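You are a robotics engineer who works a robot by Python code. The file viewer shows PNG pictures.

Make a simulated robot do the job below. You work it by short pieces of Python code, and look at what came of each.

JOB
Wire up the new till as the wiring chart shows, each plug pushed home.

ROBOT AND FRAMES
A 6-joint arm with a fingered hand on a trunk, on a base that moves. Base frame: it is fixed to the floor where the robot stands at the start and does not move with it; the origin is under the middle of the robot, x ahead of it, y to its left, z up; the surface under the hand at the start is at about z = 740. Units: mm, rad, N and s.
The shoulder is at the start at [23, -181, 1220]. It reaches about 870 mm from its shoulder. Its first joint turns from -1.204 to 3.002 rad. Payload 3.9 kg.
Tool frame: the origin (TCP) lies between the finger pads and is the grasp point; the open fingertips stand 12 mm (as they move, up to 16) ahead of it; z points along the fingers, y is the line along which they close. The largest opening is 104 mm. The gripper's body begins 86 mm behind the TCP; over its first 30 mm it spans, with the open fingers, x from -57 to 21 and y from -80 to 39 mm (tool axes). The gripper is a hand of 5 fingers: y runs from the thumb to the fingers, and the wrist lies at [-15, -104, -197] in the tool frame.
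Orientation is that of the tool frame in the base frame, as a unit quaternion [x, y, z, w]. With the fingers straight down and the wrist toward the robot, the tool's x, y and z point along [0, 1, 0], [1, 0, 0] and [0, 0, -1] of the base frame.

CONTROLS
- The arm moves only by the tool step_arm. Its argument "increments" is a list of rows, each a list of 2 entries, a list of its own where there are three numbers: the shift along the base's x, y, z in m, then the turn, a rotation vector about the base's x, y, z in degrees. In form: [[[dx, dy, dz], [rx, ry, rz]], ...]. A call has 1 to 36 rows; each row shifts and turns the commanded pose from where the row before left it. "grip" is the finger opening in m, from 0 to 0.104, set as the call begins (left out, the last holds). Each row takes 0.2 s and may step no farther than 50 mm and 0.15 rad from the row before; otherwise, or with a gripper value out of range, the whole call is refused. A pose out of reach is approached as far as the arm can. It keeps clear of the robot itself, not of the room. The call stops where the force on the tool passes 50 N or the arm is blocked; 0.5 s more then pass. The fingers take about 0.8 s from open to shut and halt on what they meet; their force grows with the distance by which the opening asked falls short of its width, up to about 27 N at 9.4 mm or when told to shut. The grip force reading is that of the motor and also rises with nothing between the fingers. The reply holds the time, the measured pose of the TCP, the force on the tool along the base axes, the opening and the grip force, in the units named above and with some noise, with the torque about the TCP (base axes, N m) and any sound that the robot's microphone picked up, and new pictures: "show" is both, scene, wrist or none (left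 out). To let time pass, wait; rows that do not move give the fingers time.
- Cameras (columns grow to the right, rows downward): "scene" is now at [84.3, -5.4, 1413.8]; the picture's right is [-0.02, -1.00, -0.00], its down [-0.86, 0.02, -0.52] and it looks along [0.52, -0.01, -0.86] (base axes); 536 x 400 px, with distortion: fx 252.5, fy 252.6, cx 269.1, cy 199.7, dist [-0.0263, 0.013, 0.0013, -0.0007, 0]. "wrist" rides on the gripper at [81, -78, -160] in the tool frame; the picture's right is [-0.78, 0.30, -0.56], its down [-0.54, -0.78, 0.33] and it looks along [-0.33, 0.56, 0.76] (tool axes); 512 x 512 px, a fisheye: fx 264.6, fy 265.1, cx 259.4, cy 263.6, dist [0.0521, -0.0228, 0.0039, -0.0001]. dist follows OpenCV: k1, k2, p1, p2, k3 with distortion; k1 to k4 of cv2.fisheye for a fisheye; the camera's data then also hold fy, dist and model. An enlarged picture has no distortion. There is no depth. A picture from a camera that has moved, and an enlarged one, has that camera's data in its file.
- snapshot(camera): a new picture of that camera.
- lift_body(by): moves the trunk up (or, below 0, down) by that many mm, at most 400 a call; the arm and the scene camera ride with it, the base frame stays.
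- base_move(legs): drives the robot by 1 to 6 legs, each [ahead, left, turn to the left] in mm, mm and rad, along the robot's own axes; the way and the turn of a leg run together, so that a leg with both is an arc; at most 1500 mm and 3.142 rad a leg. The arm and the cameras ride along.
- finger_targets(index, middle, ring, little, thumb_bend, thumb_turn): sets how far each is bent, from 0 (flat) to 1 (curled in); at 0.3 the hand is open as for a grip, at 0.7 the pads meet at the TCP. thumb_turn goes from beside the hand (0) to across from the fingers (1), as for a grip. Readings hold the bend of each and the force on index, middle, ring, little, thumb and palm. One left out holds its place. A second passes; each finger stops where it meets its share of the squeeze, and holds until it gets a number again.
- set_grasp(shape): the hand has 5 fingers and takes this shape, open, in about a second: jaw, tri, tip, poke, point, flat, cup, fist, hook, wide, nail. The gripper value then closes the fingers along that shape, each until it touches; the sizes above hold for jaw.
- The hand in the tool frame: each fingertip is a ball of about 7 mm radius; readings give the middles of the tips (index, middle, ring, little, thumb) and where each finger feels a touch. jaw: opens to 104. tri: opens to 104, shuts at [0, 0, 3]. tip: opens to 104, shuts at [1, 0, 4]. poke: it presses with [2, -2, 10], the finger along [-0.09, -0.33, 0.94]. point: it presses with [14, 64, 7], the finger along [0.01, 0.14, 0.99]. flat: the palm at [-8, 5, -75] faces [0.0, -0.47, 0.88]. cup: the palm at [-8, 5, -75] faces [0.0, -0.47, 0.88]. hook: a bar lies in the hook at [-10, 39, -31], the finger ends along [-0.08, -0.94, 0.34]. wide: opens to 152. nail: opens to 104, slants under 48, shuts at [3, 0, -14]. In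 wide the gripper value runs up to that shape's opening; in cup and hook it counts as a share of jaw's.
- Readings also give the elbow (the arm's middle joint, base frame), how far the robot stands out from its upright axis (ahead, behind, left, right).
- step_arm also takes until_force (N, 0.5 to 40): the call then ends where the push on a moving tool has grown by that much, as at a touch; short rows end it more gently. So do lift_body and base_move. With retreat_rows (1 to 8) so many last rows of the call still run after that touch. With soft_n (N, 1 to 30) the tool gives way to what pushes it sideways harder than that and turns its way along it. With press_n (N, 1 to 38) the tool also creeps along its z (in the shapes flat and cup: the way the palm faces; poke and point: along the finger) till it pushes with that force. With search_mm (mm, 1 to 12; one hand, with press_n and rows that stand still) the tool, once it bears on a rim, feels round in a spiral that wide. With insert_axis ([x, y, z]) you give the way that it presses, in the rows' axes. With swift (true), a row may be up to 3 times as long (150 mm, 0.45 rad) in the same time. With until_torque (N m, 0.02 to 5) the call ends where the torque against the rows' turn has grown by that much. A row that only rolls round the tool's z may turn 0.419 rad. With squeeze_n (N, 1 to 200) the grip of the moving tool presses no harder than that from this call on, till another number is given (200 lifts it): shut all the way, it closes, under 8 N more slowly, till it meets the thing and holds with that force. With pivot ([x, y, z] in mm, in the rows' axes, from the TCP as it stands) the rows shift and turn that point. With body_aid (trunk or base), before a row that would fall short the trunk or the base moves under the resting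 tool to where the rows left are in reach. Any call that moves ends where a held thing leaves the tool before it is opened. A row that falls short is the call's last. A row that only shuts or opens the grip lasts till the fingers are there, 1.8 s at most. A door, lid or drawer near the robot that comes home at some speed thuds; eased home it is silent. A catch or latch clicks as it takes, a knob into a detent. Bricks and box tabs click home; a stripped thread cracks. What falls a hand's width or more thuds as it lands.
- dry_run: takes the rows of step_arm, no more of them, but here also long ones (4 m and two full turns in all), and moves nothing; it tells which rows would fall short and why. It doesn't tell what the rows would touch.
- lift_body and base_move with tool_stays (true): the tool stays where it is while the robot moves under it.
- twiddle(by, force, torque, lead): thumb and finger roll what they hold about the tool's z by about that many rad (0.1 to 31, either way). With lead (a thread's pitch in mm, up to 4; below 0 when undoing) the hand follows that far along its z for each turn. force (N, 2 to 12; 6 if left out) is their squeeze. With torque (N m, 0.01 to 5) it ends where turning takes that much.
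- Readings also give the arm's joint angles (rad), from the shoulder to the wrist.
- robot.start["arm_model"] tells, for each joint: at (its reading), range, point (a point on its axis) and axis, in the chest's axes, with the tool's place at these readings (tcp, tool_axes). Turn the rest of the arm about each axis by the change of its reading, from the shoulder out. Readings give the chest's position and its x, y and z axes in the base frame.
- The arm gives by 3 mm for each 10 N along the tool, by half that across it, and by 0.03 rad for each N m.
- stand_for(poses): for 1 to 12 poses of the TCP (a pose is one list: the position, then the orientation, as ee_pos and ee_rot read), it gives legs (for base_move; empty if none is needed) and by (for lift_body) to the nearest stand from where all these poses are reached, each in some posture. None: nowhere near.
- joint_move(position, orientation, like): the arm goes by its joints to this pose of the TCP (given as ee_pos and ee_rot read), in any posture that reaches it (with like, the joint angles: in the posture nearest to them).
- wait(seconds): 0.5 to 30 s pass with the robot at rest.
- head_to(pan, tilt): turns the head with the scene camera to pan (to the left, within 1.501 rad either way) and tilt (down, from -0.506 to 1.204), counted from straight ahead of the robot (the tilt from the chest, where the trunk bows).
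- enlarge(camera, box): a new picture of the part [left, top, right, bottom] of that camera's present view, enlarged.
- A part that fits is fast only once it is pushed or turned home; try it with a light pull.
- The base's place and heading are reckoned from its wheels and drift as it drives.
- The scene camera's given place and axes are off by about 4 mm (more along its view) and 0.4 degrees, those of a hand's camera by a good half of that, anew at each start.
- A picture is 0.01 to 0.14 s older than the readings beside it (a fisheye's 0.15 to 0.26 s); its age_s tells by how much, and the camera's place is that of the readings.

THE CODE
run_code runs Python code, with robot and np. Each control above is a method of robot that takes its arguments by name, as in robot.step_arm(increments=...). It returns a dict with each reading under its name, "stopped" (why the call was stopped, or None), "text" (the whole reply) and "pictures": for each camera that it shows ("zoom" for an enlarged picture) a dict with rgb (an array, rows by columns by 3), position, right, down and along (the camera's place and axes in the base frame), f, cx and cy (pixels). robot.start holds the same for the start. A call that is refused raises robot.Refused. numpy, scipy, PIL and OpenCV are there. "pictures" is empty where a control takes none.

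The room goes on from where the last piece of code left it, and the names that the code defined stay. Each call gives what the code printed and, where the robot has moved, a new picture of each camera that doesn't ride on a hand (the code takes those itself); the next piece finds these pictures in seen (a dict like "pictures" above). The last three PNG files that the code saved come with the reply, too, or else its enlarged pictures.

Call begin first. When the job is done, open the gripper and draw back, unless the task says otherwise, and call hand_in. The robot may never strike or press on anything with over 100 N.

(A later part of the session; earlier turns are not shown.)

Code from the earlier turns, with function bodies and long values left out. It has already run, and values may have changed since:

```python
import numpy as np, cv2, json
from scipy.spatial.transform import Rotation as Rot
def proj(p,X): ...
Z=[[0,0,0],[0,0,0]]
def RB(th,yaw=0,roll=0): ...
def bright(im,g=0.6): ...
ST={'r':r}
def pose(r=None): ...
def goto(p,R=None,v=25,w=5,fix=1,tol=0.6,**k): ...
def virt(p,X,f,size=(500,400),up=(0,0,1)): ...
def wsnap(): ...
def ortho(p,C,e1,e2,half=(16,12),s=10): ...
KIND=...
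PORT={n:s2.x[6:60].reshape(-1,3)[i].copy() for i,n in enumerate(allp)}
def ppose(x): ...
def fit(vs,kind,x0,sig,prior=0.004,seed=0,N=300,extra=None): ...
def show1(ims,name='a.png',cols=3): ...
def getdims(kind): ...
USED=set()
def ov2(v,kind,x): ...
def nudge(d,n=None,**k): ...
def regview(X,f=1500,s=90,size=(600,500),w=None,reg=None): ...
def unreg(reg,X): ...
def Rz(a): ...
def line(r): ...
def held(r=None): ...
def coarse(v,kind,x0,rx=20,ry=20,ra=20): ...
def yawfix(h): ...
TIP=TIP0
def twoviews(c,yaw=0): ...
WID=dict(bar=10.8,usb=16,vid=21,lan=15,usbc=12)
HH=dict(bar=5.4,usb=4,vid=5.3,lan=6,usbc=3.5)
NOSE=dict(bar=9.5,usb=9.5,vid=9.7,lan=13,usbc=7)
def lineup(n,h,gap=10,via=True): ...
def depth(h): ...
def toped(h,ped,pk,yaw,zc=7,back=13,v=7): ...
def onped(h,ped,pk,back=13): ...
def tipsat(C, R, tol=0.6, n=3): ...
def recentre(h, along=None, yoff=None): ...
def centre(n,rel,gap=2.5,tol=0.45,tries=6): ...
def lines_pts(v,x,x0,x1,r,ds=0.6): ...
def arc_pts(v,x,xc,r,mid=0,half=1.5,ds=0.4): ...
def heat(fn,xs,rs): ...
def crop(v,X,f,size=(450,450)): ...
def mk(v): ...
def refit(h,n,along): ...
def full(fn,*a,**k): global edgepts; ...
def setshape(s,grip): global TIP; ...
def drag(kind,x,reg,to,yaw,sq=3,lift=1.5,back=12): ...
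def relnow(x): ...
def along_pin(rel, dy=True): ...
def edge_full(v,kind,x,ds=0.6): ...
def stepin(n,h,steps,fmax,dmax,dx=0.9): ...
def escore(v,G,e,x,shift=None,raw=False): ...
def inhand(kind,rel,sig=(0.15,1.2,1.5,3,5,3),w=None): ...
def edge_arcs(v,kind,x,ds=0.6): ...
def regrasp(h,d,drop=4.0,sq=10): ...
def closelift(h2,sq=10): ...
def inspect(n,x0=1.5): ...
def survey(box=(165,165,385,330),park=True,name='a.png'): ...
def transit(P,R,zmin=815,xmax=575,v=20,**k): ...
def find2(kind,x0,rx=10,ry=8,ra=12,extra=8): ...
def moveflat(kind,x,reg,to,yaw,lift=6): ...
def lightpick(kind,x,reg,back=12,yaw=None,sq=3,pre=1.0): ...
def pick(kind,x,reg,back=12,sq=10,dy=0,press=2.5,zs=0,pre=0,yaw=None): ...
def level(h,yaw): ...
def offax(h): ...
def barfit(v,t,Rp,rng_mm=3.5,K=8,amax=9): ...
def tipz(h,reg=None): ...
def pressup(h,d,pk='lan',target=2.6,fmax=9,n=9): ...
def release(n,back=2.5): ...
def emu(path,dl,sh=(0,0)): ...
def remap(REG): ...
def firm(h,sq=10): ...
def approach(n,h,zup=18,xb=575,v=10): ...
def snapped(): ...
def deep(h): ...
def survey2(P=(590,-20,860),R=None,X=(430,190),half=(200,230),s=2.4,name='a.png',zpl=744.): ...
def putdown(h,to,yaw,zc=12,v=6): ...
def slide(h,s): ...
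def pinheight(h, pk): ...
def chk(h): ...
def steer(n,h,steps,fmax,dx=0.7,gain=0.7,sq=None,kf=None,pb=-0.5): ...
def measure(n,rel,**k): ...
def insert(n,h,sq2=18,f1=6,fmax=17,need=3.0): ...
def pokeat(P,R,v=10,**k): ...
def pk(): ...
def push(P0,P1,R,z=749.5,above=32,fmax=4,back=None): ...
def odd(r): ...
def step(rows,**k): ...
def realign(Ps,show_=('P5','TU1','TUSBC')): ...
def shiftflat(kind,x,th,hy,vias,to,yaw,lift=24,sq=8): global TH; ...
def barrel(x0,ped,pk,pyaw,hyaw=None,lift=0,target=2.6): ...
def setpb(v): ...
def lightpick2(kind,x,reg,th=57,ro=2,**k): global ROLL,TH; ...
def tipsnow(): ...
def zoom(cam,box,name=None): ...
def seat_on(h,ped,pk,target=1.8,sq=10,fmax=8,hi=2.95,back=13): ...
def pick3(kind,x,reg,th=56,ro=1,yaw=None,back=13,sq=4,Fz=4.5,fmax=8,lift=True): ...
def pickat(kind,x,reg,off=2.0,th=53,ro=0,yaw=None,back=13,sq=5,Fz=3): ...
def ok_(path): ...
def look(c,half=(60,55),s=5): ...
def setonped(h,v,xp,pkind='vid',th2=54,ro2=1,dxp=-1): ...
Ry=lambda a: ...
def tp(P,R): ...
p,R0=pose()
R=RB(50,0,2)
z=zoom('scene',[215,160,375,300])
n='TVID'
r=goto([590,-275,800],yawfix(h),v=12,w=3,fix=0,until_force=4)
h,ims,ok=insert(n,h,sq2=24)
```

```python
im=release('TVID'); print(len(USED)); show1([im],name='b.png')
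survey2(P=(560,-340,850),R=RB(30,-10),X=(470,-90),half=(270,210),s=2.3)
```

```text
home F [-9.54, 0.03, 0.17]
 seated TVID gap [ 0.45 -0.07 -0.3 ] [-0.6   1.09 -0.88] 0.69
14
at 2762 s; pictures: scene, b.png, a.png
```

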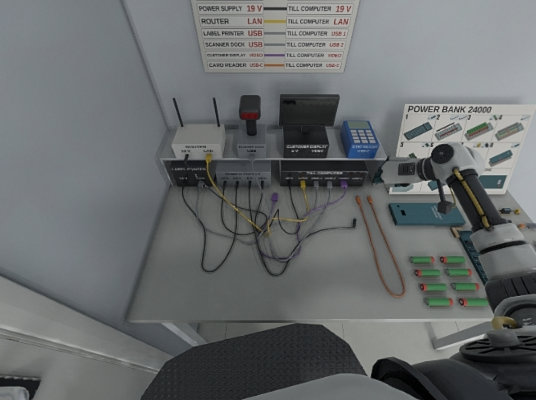

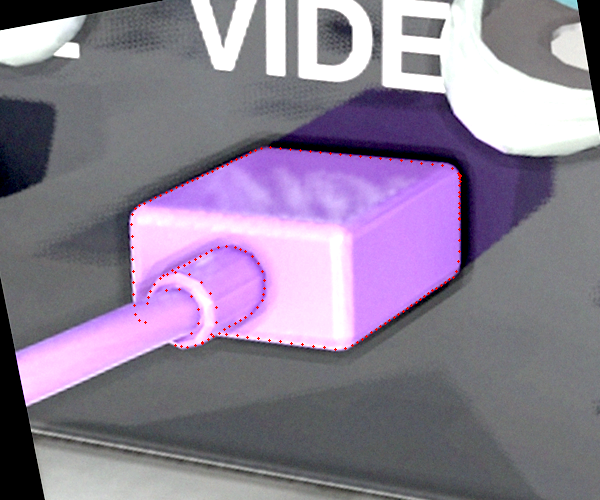

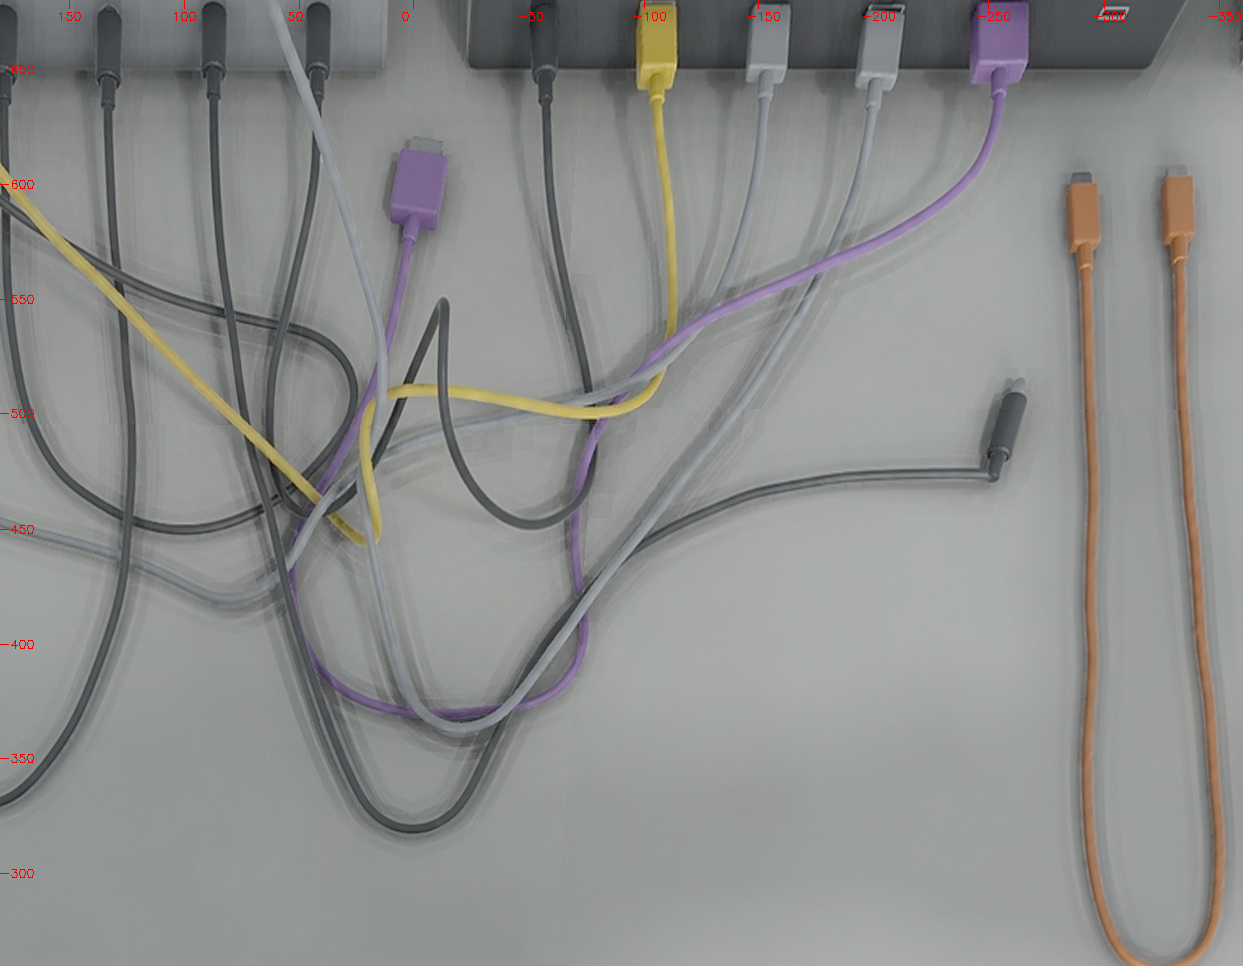

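```python
R=RB(32,5,4); goto([570,-200,860],R,fix=0,grip=0.029); goto([590,-20,865],R,fix=0,v=15); goto(np.array([592,-4,800.])-R@TIP,R,fix=0,v=10,until_force=4); ST['r']=robot.wait(seconds=0.5)
v1=regview([593,-2,746],f=1400,s=115,size=(500,420)); xp1,sc=coarse(v1,'vid',np.array([606,-3,745.3,-7,0,0.]),8,8,12); print(xp1,sc)
t,Rp=ppose(xp1); C=t+Rp@[-15,0,0]; R=RB(52,-3,1.5); print(ok_([tp(C+[0,0,25],R),tp(C+[0,0,3],R),tp(C+[0,0,50],R)]))
r=goto(C+[-2,0,26]-R@TIP,R,fix=0,v=8,w=4,until_force=4); ST['r']=robot.wait(seconds=0.5); print(ST['r']['mean force'])
v2=regview(C,f=1500,s=100,size=(500,420)); x,sc=fit([v1,v2],'vid',xp1,[1.2,1.2,0.3,2,1,1],prior=0.003); print(x,sc)
w=wsnap(); show1([ov2(v1,'vid',x),ov2(v2,'vid',x),bright(w['rgb'])])
```

```text
[604.47  -4.1  745.3  -10.57   0.     0.  ] 0.5251058786406054
ok
[-0.1, -0.03, -0.21]
[604.71  -3.98 745.07  -9.68   0.76   0.33] 0.4673718286032737
at 2773 s; pictures: scene, a.png
```

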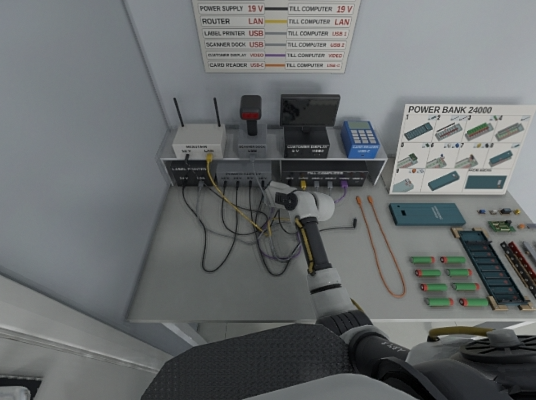

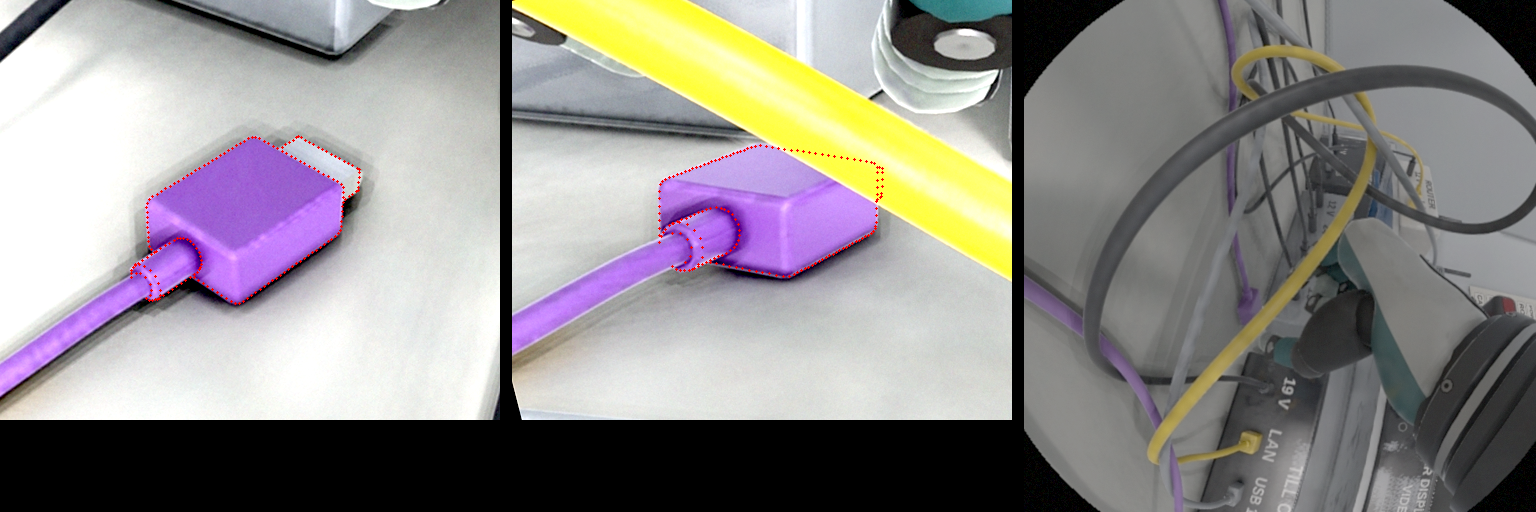

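```python
xp1=x.copy()
h=pick3('vid',xp1,v2['reg'],th=53,ro=2,yaw=-4,back=14.5,sq=8); ims=[h['im']]
r=step([[[0,0,0.001],[0,0,0]]]*5,grip=0,squeeze_n=40); r=nudge([0,-3,45],n=8,until_force=3); print(r['stopped'],odd(r)); h=chk(h)
w=wsnap(); show1(ims+[bright(w['rgb'])])
```

```text
down: tips z 10.1 9.8 (table 9.1) off [-0.73  0.11] F [-0.02  0.14  5.76] ff [0.0, 0.0, 0.1, 0.0, 6.9, 0.1]
 tips at -13.7 along, off axis [-0.12 -0.52  4.37] ypr [-12.75  -0.     1.47] sc 0.38 d 31.7
  ff [3.8, 0.1, 0.0, 0.0, 4.0, 0.0]
None ["joints allow a turn about the tool's z of: [0.524, -1.571]"]
 tips at -13.8 along, off axis [-0.09 -0.16  3.62] ypr [-10.86  -0.98  -2.66] sc 0.45 d 30.6
   F [-0.2, -0.08, -0.04] 11.6 [587.4, -4.5, 802.2]
at 2789 s; pictures: scene, a.png
```

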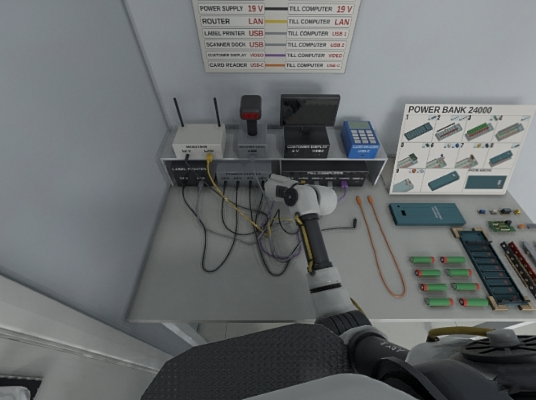

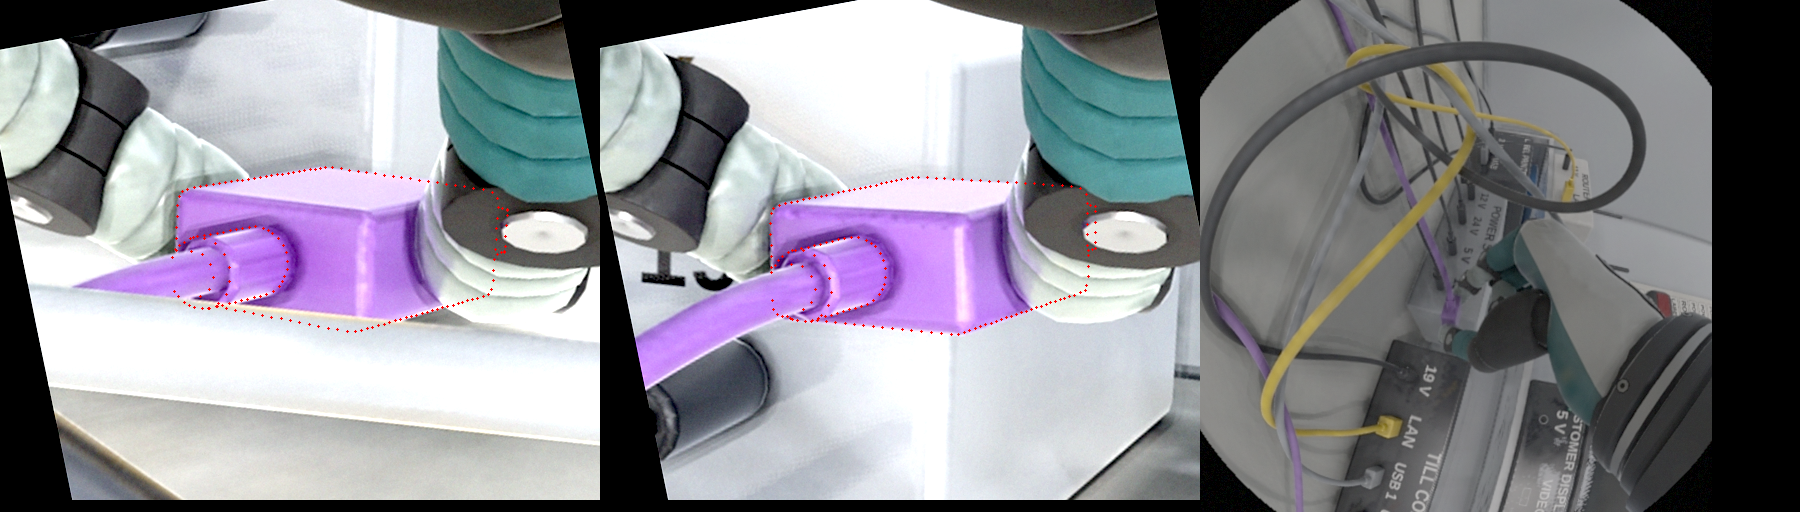

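```python
ims=[]
R=yawfix(h); r=goto([595,-90,825],R,v=10,w=3,fix=0,until_force=3); h=chk(h)
if not r['stopped']:
    r=goto([598,-200,835],yawfix(h),v=10,w=3,fix=0,until_force=3); h=chk(h)
z=zoom('scene',[215,160,375,300]); show1(ims+[cv2.resize(bright(z['rgb']),(600,525))])
print(Rot.from_matrix(yawfix(h)@RB(50,0,4).T).as_rotvec(degrees=True))
```

```text
tips at -13.8 along, off axis [ 0.07 -0.63  4.1 ] ypr [1.34 0.76 2.23] sc 0.43 d 30.6
   F [0.28, -0.42, -0.29] 11.6 [594.5, -89.8, 825.8]
 tips at -13.7 along, off axis [-0.08  0.13  3.86] ypr [ 0.26 -1.12  2.41] sc 0.42 d 30.2
   F [0.09, -0.18, -0.14] 11.6 [597.4, -198.2, 835.4]
[-4.4  -2.17  4.31]
at 2799 s; pictures: scene, a.png
```

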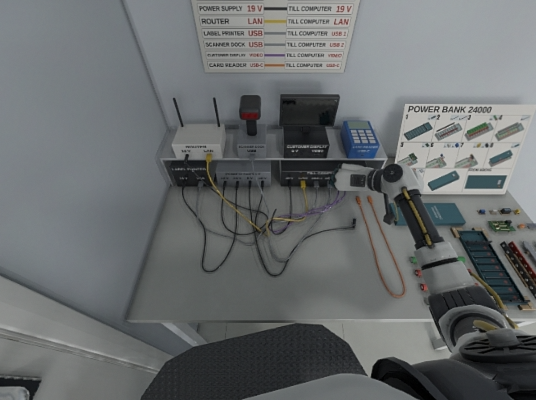

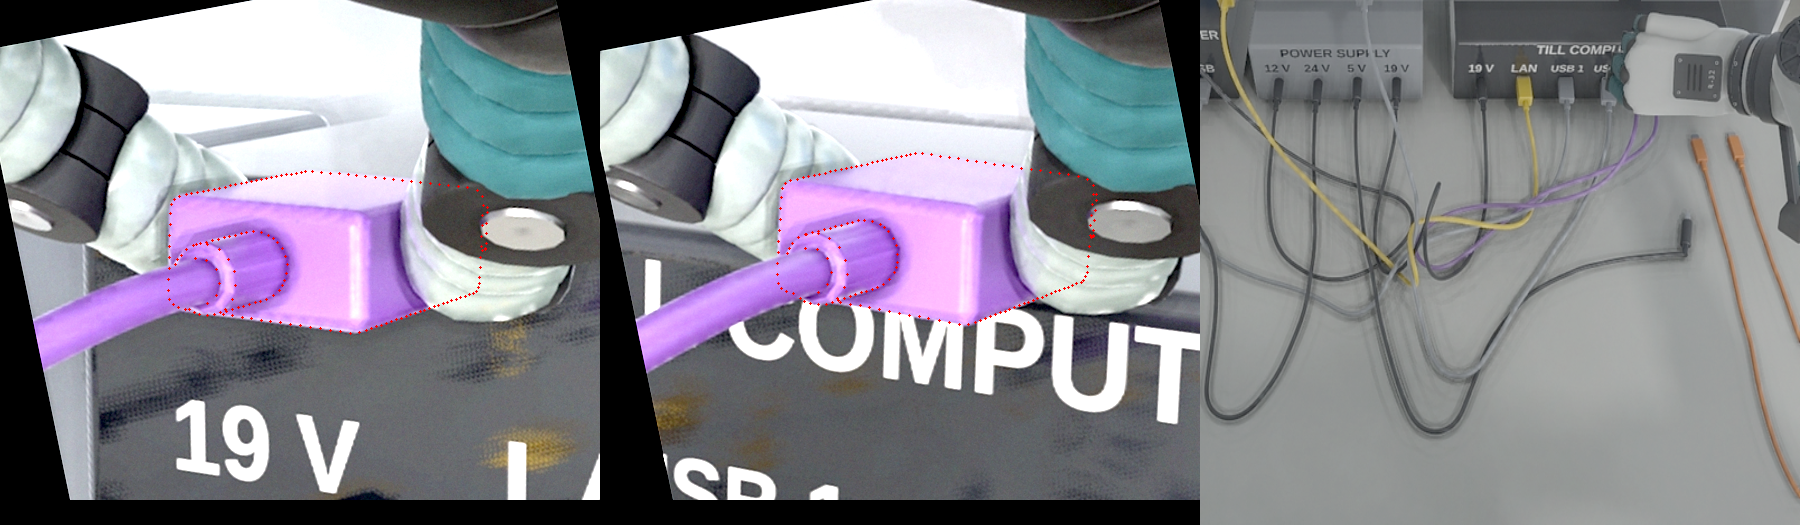

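```python
n='DVID'; ims=[]
R=Ry(1.5)@yawfix(h); P=PORT[n]-[14,0,0]-R@(h['rel'][0]+h['rel'][1]@[NOSE['vid'],0,0]); t=ok_([(P-[12,0,0],R),(P+[30,0,0],R)]); print(P,t); assert t=='ok'
r=goto(P-[12,0,0],R,v=12,w=4,fix=0,until_force=3); r=goto(P,R,v=10,fix=0)
h=measure(n,h['rel']); depth(h); ims=[h['im']]
h=lineup(n,h,gap=6); depth(h); ims.append(h['im'])
thn=50-Rot.from_matrix(pose()[1]@RB(50,0,4).T).as_rotvec(degrees=True)[1]; print('theta',thn)
if h['sc']>0.33 and np.abs(h['x'][3:6]).max()<3.5 and thn>38:
    h,im,ok=insert(n,h,sq2=40,need=2.5); ims+=im; print(ok)
show1(ims)
```

```text
[ 606.35 -131.37  899.87] ok
 DVID: err=[12.8  0.8 -4.3] ypr=[ 1.9  0.2 -3.2] sc=0.52 deep=-8.7 tips at -13.1 along, off axis [-0.01  0.73  4.36] ypr [ 1.85  0.18 -3.23] sc 0.52 d 29.6
[612.8, -132.5, 898.1] None [0.03, -0.03, 0.01] 14.7 12.1 [11.9, 0.0, 0.0, 0.0, 11.9, 0.1] [0.2, 13.8, 3.8] [-2.6, -15.8, 2.8] [[0.8, 9.7, 3.9], None, None, None, [-1.3, -10.4, 3.2]] None
 DVID: err=[ 6.1  2.  -2.7] ypr=[-0.2 -0.1 -0.4] sc=0.54 deep=-1.0 tips at -13.1 along, off axis [-0.01  0.59  4.33] ypr [-0.2  -0.14 -0.41] sc 0.54 d 29.6
theta 51.060332832125496
 centred [ 1.73 -0.29  0.05] 2
 DVID: err=[ 2.1 -0.4  0.2] ypr=[-0.3 -0.1  0.5] sc=0.53 deep=-2.8
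 DVID: err=[ 0.7 -0.5  0.2] ypr=[-0.3 -0.1  0.5] sc=0.54 deep=-1.8   F [0.01, 0.21, -0.34] [0.02, 0.01, 0.02] [11.9, 0.0, 0.1, 0.1, 12.0, 0.0] 
 DVID: err=[0.5 0.2 0.2] ypr=[-0.3 -0.1  0.2] sc=0.53 deep=-0.3   F [-0.03, 0.25, -0.07] [-0.01, -0.01, 0.01] [11.8, 0.0, 0.0, 0.0, 12.0, 0.0] 
 DVID: err=[ 0.3 -0.1  0.1] ypr=[-0.4 -0.1  0.2] sc=0.54 deep=-0.4   F [0.03, -0.27, -0.21] [0.04, -0.01, 0.0] [12.0, 0.0, 0.1, 0.0, 12.0, 0.0] 
 DVID: err=[-0.8 -0.1 -0.1] ypr=[-0.6 -0.2  0.2] sc=0.54 deep=0.7   F [-0.71, -0.11, -0.33] [0.04, 0.01, -0.04] [11.8, 0.1, 0.0, 0.0, 12.2, 0.0] 
 DVID: err=[-0.5  0.1 -0.1] ypr=[ 0.1 -1.9  0. ] sc=0.54 deep=0.9   F [-0.81, 0.37, 0.33] [0.01, 0.0, 0.04] [12.4, 0.1, 0.0, 0.1, 11.8, 0.0] 
 DVID: err=[-1.4  0.2 -0.1] ypr=[-0.3 -1.5  0.4] sc=0.54 deep=1.8   F [-2.03, 0.2, -0.23] [-0.01, 0.0, -0.03] [19.8, 0.1, 0.0, 0.0, 20.2, 0.1] 
 DVID: err=[-2.2 -0.1 -0.1] ypr=[ 0.6 -0.6 -2.6] sc=0.53 deep=2.2   F [-1.5, -1.04, 0.25] 25.8 27.0 off 4.3
 DVID: err=[-2.4 -0.4 -0.1] ypr=[ 0.1 -0.1 -2.8] sc=0.52 deep=1.8   F [-2.42, -1.57, -0.04] 25.4 27.6 off 4.3
 DVID: err=[-3.  -0.4  0. ] ypr=[ 0.1 -0.1 -2. ] sc=0.55 deep=2.3   F [-4.53, -2.12, 0.41] 25.3 26.7 off 3.4
 DVID: err=[-3.  -0.8  0.1] ypr=[-0.  -1.7 -0.7] sc=0.54 deep=1.8   F [-4.83, -1.15, 0.52] 25.3 26.7 off 3.8
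 DVID: err=[-3.4 -0.3  0. ] ypr=[-0.5 -1.1 -0.5] sc=0.54 deep=2.9   F [-4.84, -1.84, 0.5] 25.3 26.7 off 3.8
 DVID: err=[-3.9 -0.8  0.1] ypr=[-0.3 -0.   0.1] sc=0.52 deep=2.6   F [-6.17, -0.99, 0.83] 25.5 26.8 off 4.2
 deep 2.5566971236891343
 DVID: err=[-3.8 -0.5  0.1] ypr=[-0.6  0.1  0.2] sc=0.52 deep=2.9   F [-6.58, -1.19, 0.07] 25.5 26.8 off 4.2
 DVID: err=[-5.1 -0.5  0.1] ypr=[-0.3  1.3  0.6] sc=0.52 deep=4.2   F [-7.19, 0.23, 0.16] 26.1 25.8 off 4.3
 DVID: err=[-5.7 -0.8  0.2] ypr=[-0.7  1.4  1.1] sc=0.52 deep=4.4   F [-8.28, -0.4, 0.74] 25.8 26.3 off 4.5
 DVID: err=[-5.9 -0.9  0.2] ypr=[0.  2.1 0.7] sc=0.53 deep=4.3   F [-9.43, -0.23, 0.56] 27.1 27.2 off 4.3
 DVID: err=[-6.  -0.9  0.2] ypr=[-0.3  2.2  0.4] sc=0.53 deep=4.5   F [-9.33, -0.79, 0.37] 27.1 27.8 off 4.4
 DVID: err=[-6.7 -0.8  0.3] ypr=[-0.6  2.6  0.2] sc=0.52 deep=5.2   F [-11.4, -1.02, 0.45] 26.7 28.2 off 4.3
   >> heard: snap
 DVID: err=[-9.2 -0.5  0.2] ypr=[ 0.3  0.6 -0.9] sc=0.54 deep=8.2   F [-9.4, -1.06, 0.54] 27.0 27.8 off 4.3
True
at 2831 s; pictures: scene, a.png
```

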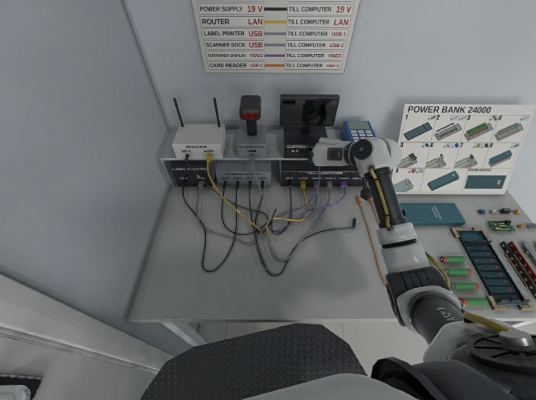

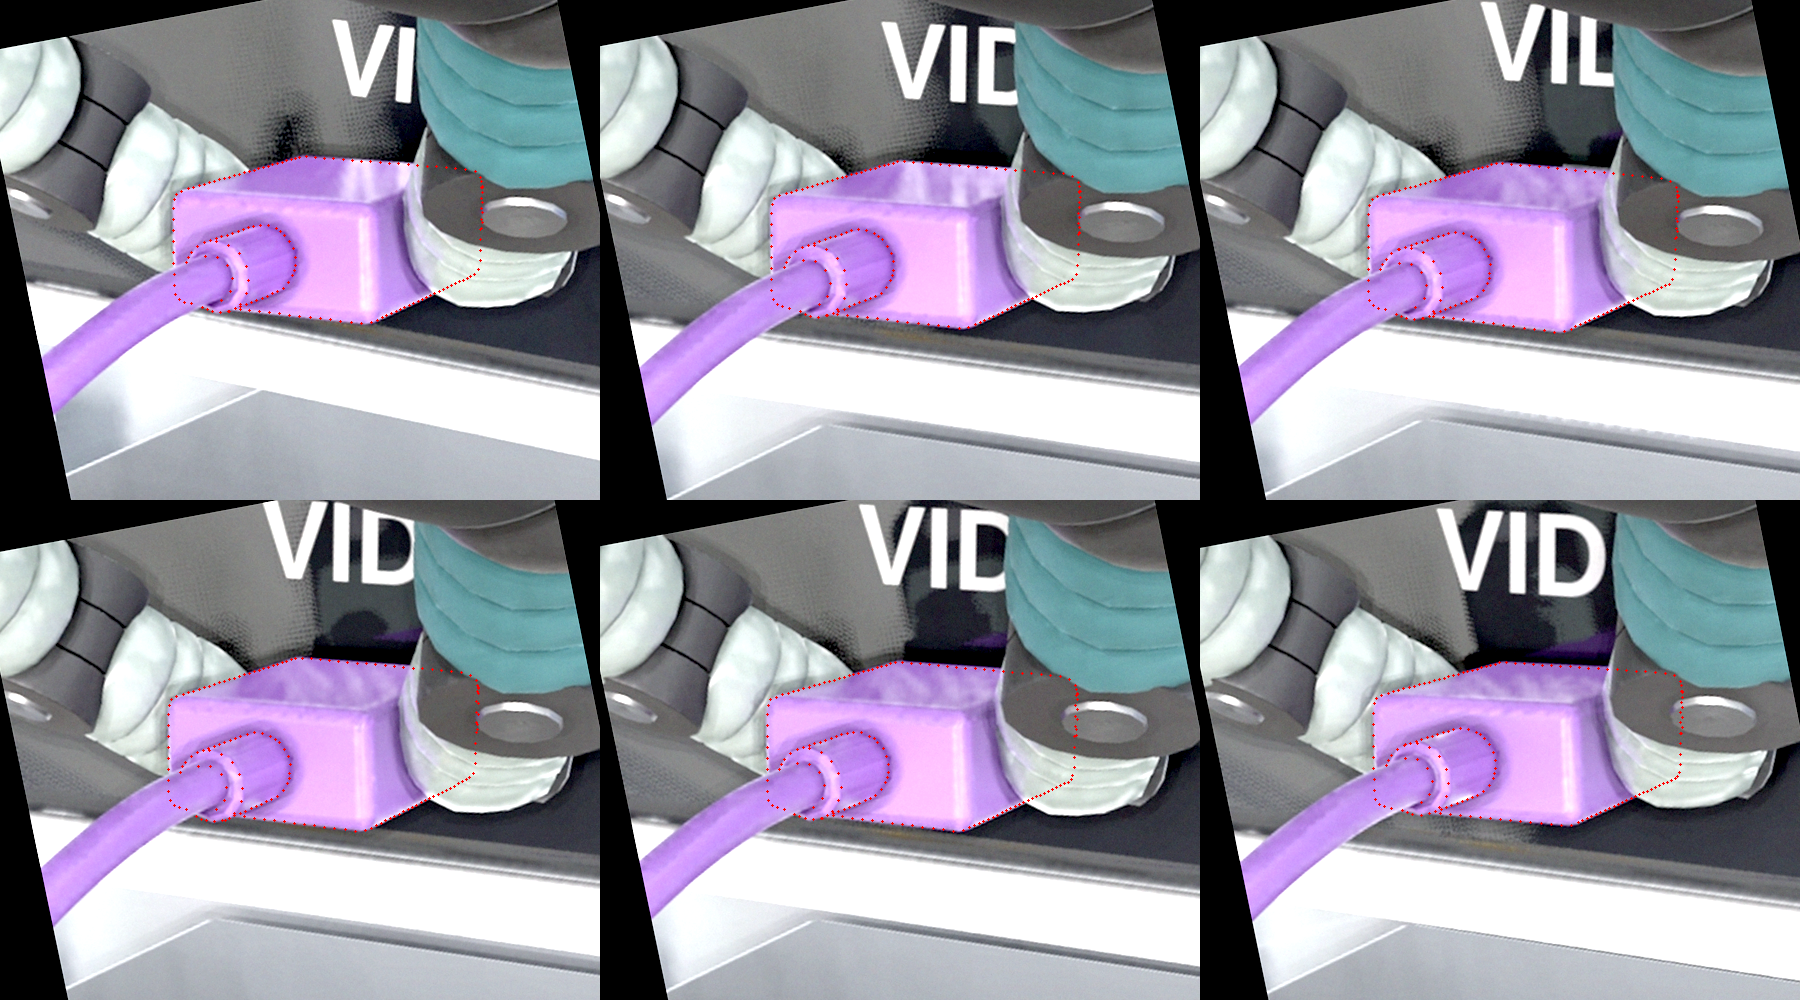

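```python
im=release('DVID'); print(len(USED)); ims=[im]
p=pose()[0]; goto([600,p[1],930],None,fix=0,v=12); goto([585,-240,925],RB(40,10,2),fix=0); goto([595,-235,815],RB(35,15,4),fix=0,v=15,until_force=3); ST['r']=robot.wait(seconds=0.5)
ims.append(inspect('TU2')); ims.append(inspect('TU1')); show1(ims)
```

```text
home F [-9.51, -1.03, 0.58]
 seated DVID gap [ 0.91  0.01 -0.31] [-0.28  1.32 -0.38] 0.71
15
 seated TU2 gap [ 2.86 -0.   -0.08] [-4.82 -3.6   0.73] 0.58
 seated TU1 gap [ 1.61 -0.03 -0.2 ] [-1.39  0.71  0.07] 0.56
at 2846 s; pictures: scene, a.png
```

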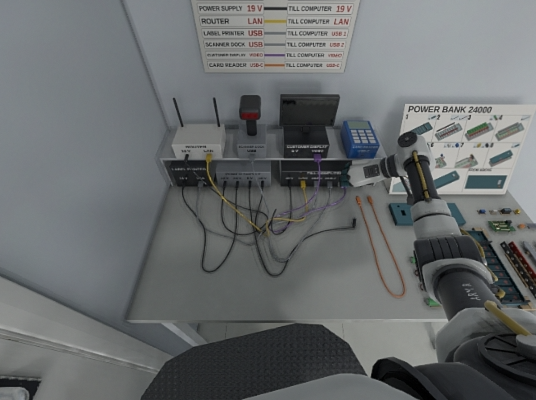

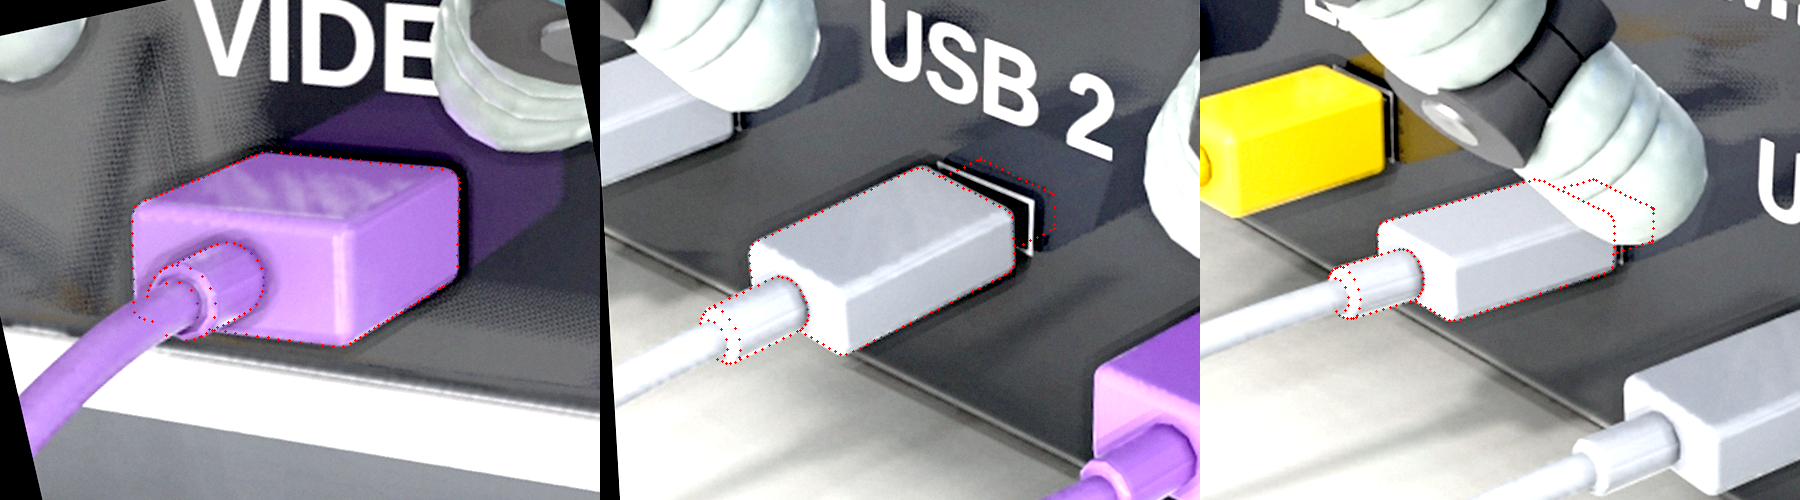

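```python
def repush(n,x=None,th=50,ro=3,back=13,off=2.0,fmax=14,sq=20):
    k=KIND[n]; R=RB(th,0,ro); C0=PORT[n]+[-back-2,0,off]
    goto(C0+[-6,0,22]-R@TIP,R,fix=0,v=8,w=4,grip=(WID[k]+9)/1000,until_force=4); ST['r']=robot.wait(seconds=0.5)
    v=regview(PORT[n]-[14,0,0],f=2400,s=64); x0=np.r_[PORT[n]-[1.5,0,0],-0.3,0,0] if x is None else x
    x,sc=fit([v],k,x0,[0.7,0.3,0.3,2,2,0.7 if k!='bar' else 0],prior=0.001); print(' before',PORT[n]-x[:3],x[3:],round(sc,2)); ims=[ov2(v,k,x)]
    t,Rp=ppose(x); C0=t+Rp@[-back,0,0]+[0,0,off]; C=unreg(v['reg'],C0)
    goto(C+[0,0,11]-R@TIP,R,fix=0,v=6,until_force=3); a,b=tipsnow(); e=C0-(a+b)/2; nudge([e[0],e[1],e[2]+2],until_force=3)
    for i in range(5):
        a,b=tipsnow(); e=C0-(a+b)/2; F=np.array(ST['r']['mean force'])
        if e[2]>-0.6 or np.linalg.norm(F)>2.5: break
        nudge([np.clip(e[0],-1,1)*(abs(e[0])>1),np.clip(e[1],-1,1)*(abs(e[1])>0.5),max(e[2],-1.2)])
    print(' tips err',e,F); ST['snap']=False
    r=step([Z]*4,grip=0.0,squeeze_n=sq); rel=along_pin(relnow(x)); h=measure(n,rel); print(ST['r']['mean force'])
    h,im=steer(n,h,14,fmax,dx=0.8,sq=sq); ims.append(im[-1]); print(' snap',ST['snap'])
    ims.append(release(n)); return ims
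ims=repush('TU2',np.r_[PORT['TU2']-[2.8,0,0],-4.8,-3.6,0.7]); show1(ims)
```

```text
before [ 3.58 -0.22 -0.14] [-5.2  -4.    0.38] 0.65
 tips err [ 0.47 -0.38 -0.05] [-0.11 -0.03 -0.35]
 TU2: err=[-5.9  1.2 -0.6] ypr=[-5. -4.  0.] sc=0.51 deep=8.4[1.67, -1.64, 0.3]
 TU2: err=[-6.3  1.  -0.6] ypr=[-3.5 -3.2  0.8] sc=0.51 deep=8.4   F [-0.37, 1.44, -0.04] 20.2 19.0 off 2.2
 TU2: err=[-6.6  0.7 -0.6] ypr=[-3.2 -2.9  0.5] sc=0.51 deep=8.3   F [-2.69, 1.15, -0.06] 20.3 19.6 off 2.2
 TU2: err=[-6.8  1.  -0.6] ypr=[-4.  -3.7  1.1] sc=0.51 deep=9.1   F [-4.19, 0.79, 0.55] 20.2 19.8 off 2.3
 TU2: err=[-6.9  0.9 -0.5] ypr=[-4.  -3.3  1.3] sc=0.52 deep=8.8   F [-4.46, 0.68, -0.48] 20.2 19.7 off 2.5
 TU2: err=[-7.1  0.6 -0.3] ypr=[-4.2 -2.6  1.8] sc=0.51 deep=8.4   F [-6.49, 1.16, -0.28] 20.6 19.9 off 2.1
 TU2: err=[-7.2  0.4 -0.3] ypr=[-4.  -2.6  1.4] sc=0.51 deep=8.2   F [-6.19, 0.67, -0.1] 20.5 19.9 off 2.1
 TU2: err=[-7.8  0.4 -0.4] ypr=[-4.7 -3.5  2.2] sc=0.50 deep=8.8   F [-8.54, 1.32, -0.09] 20.8 20.5 off 2.2
 TU2: err=[-8.6  0.7 -0.4] ypr=[-5.6 -2.7  3.1] sc=0.50 deep=10.0   F [-9.63, 1.02, -0.06] 20.8 20.6 off 2.5
 TU2: err=[-8.7  0.3 -0.2] ypr=[-5.2 -2.3  3.2] sc=0.51 deep=9.4   F [-10.01, 1.16, -0.03] 20.6 20.3 off 2.6
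 TU2: err=[-9.3 -0.2 -0.1] ypr=[-2.7 -2.9  3.5] sc=0.50 deep=9.1   F [-10.35, 1.77, 0.23] 22.4 21.1 off 2.8
 TU2: err=[-9.4 -0.2 -0.1] ypr=[-2.2 -2.6  3.6] sc=0.51 deep=9.2   F [-10.57, 2.11, -0.27] 22.3 21.0 off 2.9
 TU2: err=[-9.7 -0.4 -0.1] ypr=[-2.1 -1.3  4. ] sc=0.48 deep=9.2   F [-11.03, 0.34, -0.27] 20.9 21.1 off 3.2
 TU2: err=[-10.1  -0.1  -0.1] ypr=[-0.6 -1.6  4.3] sc=0.52 deep=10.1   F [-12.62, 0.11, 0.87] 20.6 21.0 off 2.4
 TU2: err=[-10.7  -0.3  -0.1] ypr=[-0.7 -1.9  2.8] sc=0.52 deep=10.2   F [-12.92, -0.71, 1.98] 20.6 21.6 off 2.2
 snap False
 home F [-13.46, -0.67, 1.64]
 seated TU2 gap [ 0.68  0.17 -0.24] [-0.1  -1.    0.28] 0.69
at 2879 s; pictures: scene, a.png
```

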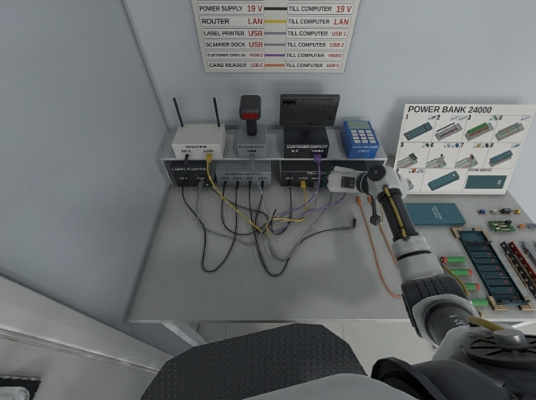

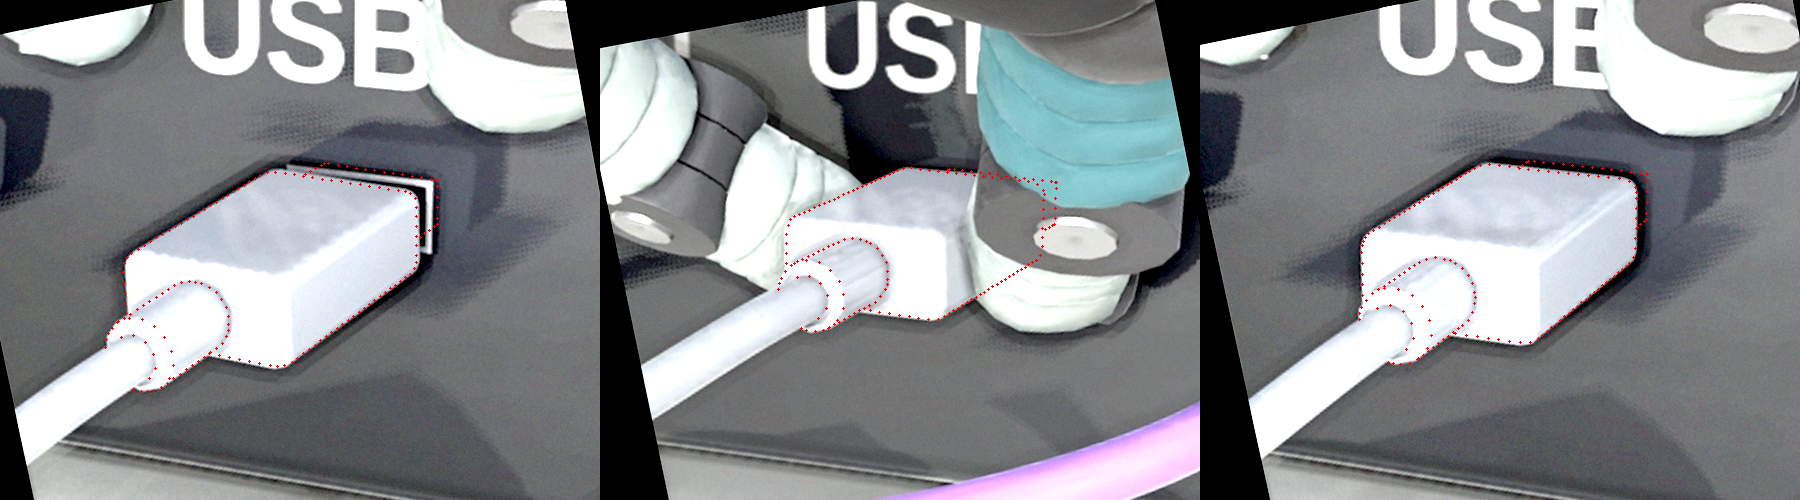

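```python
p=pose()[0]; goto([600,-215,815],None,fix=0,v=10); goto([580,-260,830],RB(35,0,2),fix=0); goto([560,-350,850],RB(30,-10),fix=0); ST['r']=robot.wait(seconds=0.5)
def scenerow(names,s=5,half=(26,34)):
    sp=robot.snapshot(camera='scene')['pictures']['scene']; out=[]
    for n in names:
        C=PORT[n]+[-16,0,0]; u=proj(sp,C); z=zoom('scene',[u[0]-22,u[1]-22,u[0]+22,u[1]+22])
        g=bright(ortho(z,C+[0,0,HH[KIND[n]]],[0,-1,0],[-1,0,0],half=half,s=s)).copy(); cv2.putText(g,n,(4,14),0,0.5,(255,0,0)); out.append(g)
    return out
names=['L24','LUSB','P12','P24','P5','P19','T19','TLAN','TU1','TU2','TVID','R12','RLAN','SUSB','DVID']
show1(scenerow(names),cols=6)
```

```text
at 2884 s; pictures: scene, a.png
```

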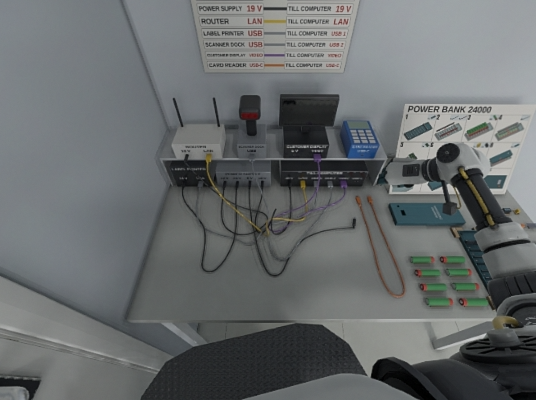

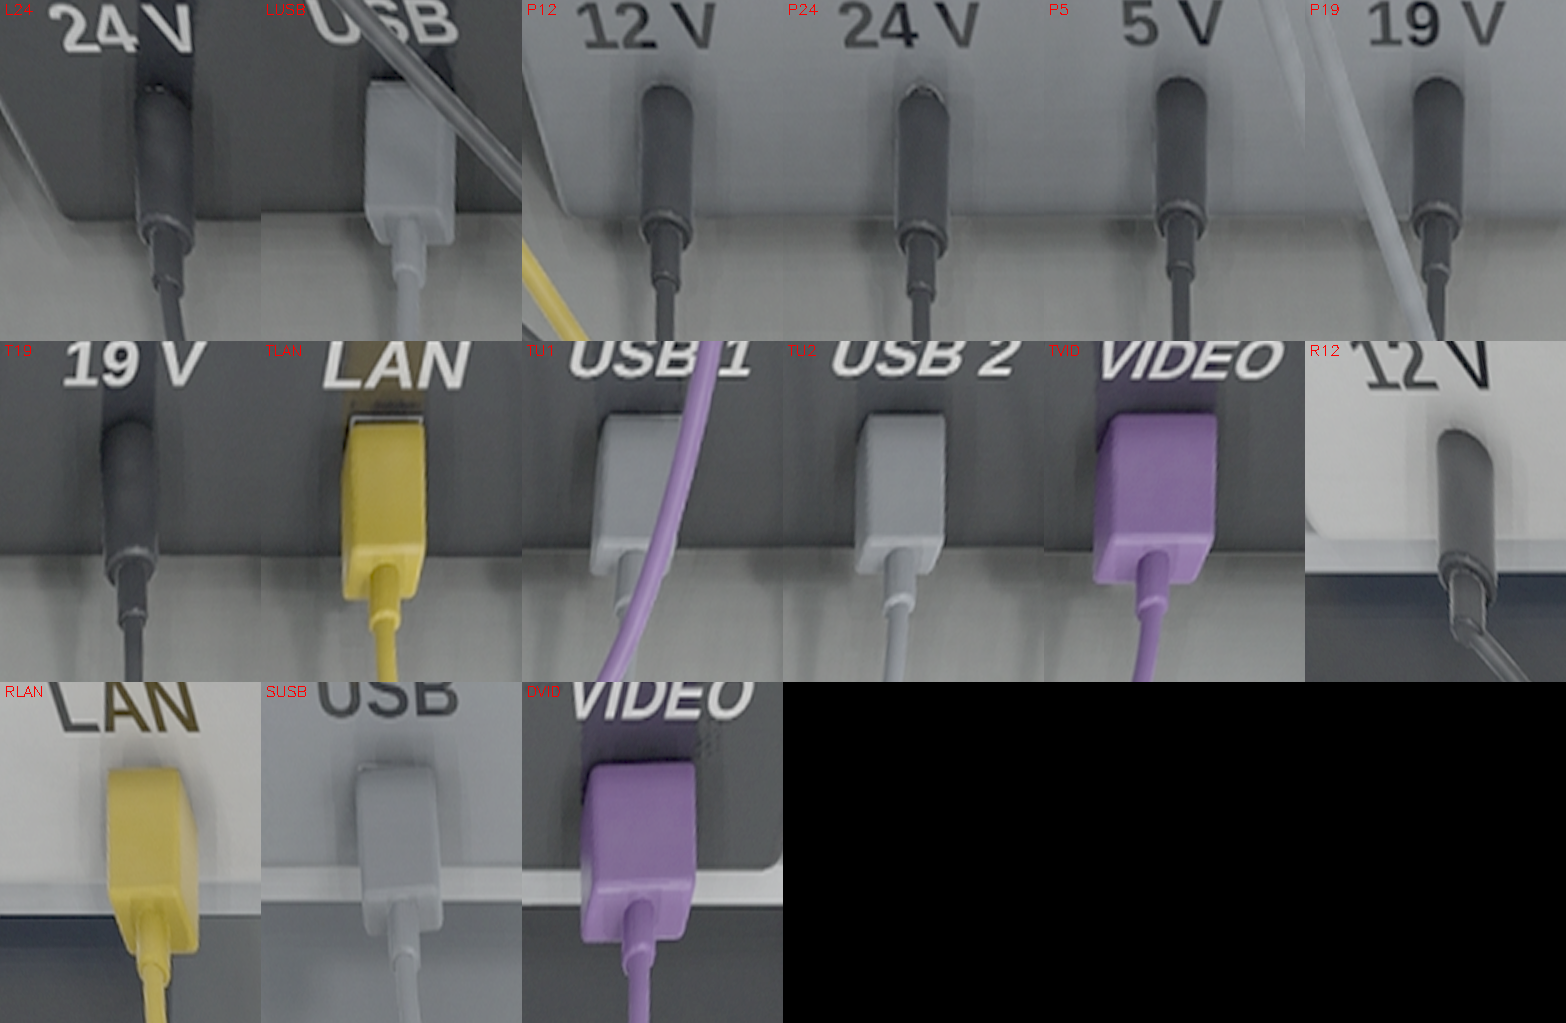

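```python
print({k:getdims(k) for k in ('bar','usb','lan','vid','usbc')})
def scenegaps(names):
    sp=robot.snapshot(camera='scene')['pictures']['scene']; out=[]; res={}
    for n in names:
        k=KIND[n]; C=PORT[n]+[-16,0,0]; u=proj(sp,C); z=zoom('scene',[u[0]-22,u[1]-22,u[0]+22,u[1]+22]); v=virt(z,C,6000,(300,330))
        rs=[full(fit,[v],k,np.r_[PORT[n]+[-g,0,0],-0.3,0,0],[1.2,1.2,0,1.0,0,0],prior=0.001,N=120) for g in (-1,2,5)]
        x,sc=max(rs,key=lambda a:a[1]); res[n]=PORT[n][0]-x[0]; print(f'{n:6s} gap {res[n]:5.1f} dy {x[1]-PORT[n][1]:5.1f} yaw {x[3]:5.1f} sc {sc:.2f}')
        g=full(ov2,v,k,x).copy(); cv2.putText(g,n,(4,14),0,0.5,(255,0,0)); out.append(g)
    return res,out
G1,ims=scenegaps(names); show1(ims,cols=5)
```

```text
{'bar': array([26.  ,  5.4 ,  5.4 ,  8.5 ,  2.7 ,  2.7 , 10.2 ,  3.15]), 'usb': array([25.6 ,  8.  ,  4.  ,  7.5 ,  6.  ,  2.25, 10.3 ,  3.15]), 'lan': array([25.7 ,  7.4 ,  6.  , 11.2 ,  5.75,  4.  , 10.3 ,  3.15]), 'vid': array([25.9 , 10.45,  5.35,  7.8 ,  6.95,  2.22, 10.3 ,  3.15]), 'usbc': array([24.7 ,  5.95,  3.55,  5.  ,  4.15,  1.35, 10.3 ,  3.13])}
L24    gap  -0.7 dy  -4.1 yaw   1.4 sc 0.41
LUSB   gap  -1.4 dy  -2.6 yaw  -0.8 sc 0.49
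P12    gap  -1.9 dy  -2.1 yaw  -1.1 sc 0.50
P24    gap   0.1 dy  -1.6 yaw  -1.3 sc 0.42
P5     gap  -3.6 dy  -1.2 yaw  -0.7 sc 0.54
P19    gap  -3.1 dy  -0.7 yaw  -1.5 sc 0.57
T19    gap  -2.2 dy  -0.5 yaw   0.9 sc 0.41
TLAN   gap  -2.1 dy   0.7 yaw   0.9 sc 0.70
TU1    gap  -3.6 dy   1.3 yaw  -3.0 sc 0.41
TU2    gap  -3.6 dy   1.2 yaw  -0.6 sc 0.63
TVID   gap  -4.3 dy   1.3 yaw  -1.8 sc 0.58
R12    gap  -1.3 dy  -3.7 yaw   0.4 sc 0.63
RLAN   gap  -1.7 dy  -2.4 yaw   0.3 sc 0.47
SUSB   gap  -1.4 dy  -0.5 yaw   3.2 sc 0.33
DVID   gap  -3.3 dy   1.3 yaw  -0.2 sc 0.55
at 2884 s; pictures: a.png
```

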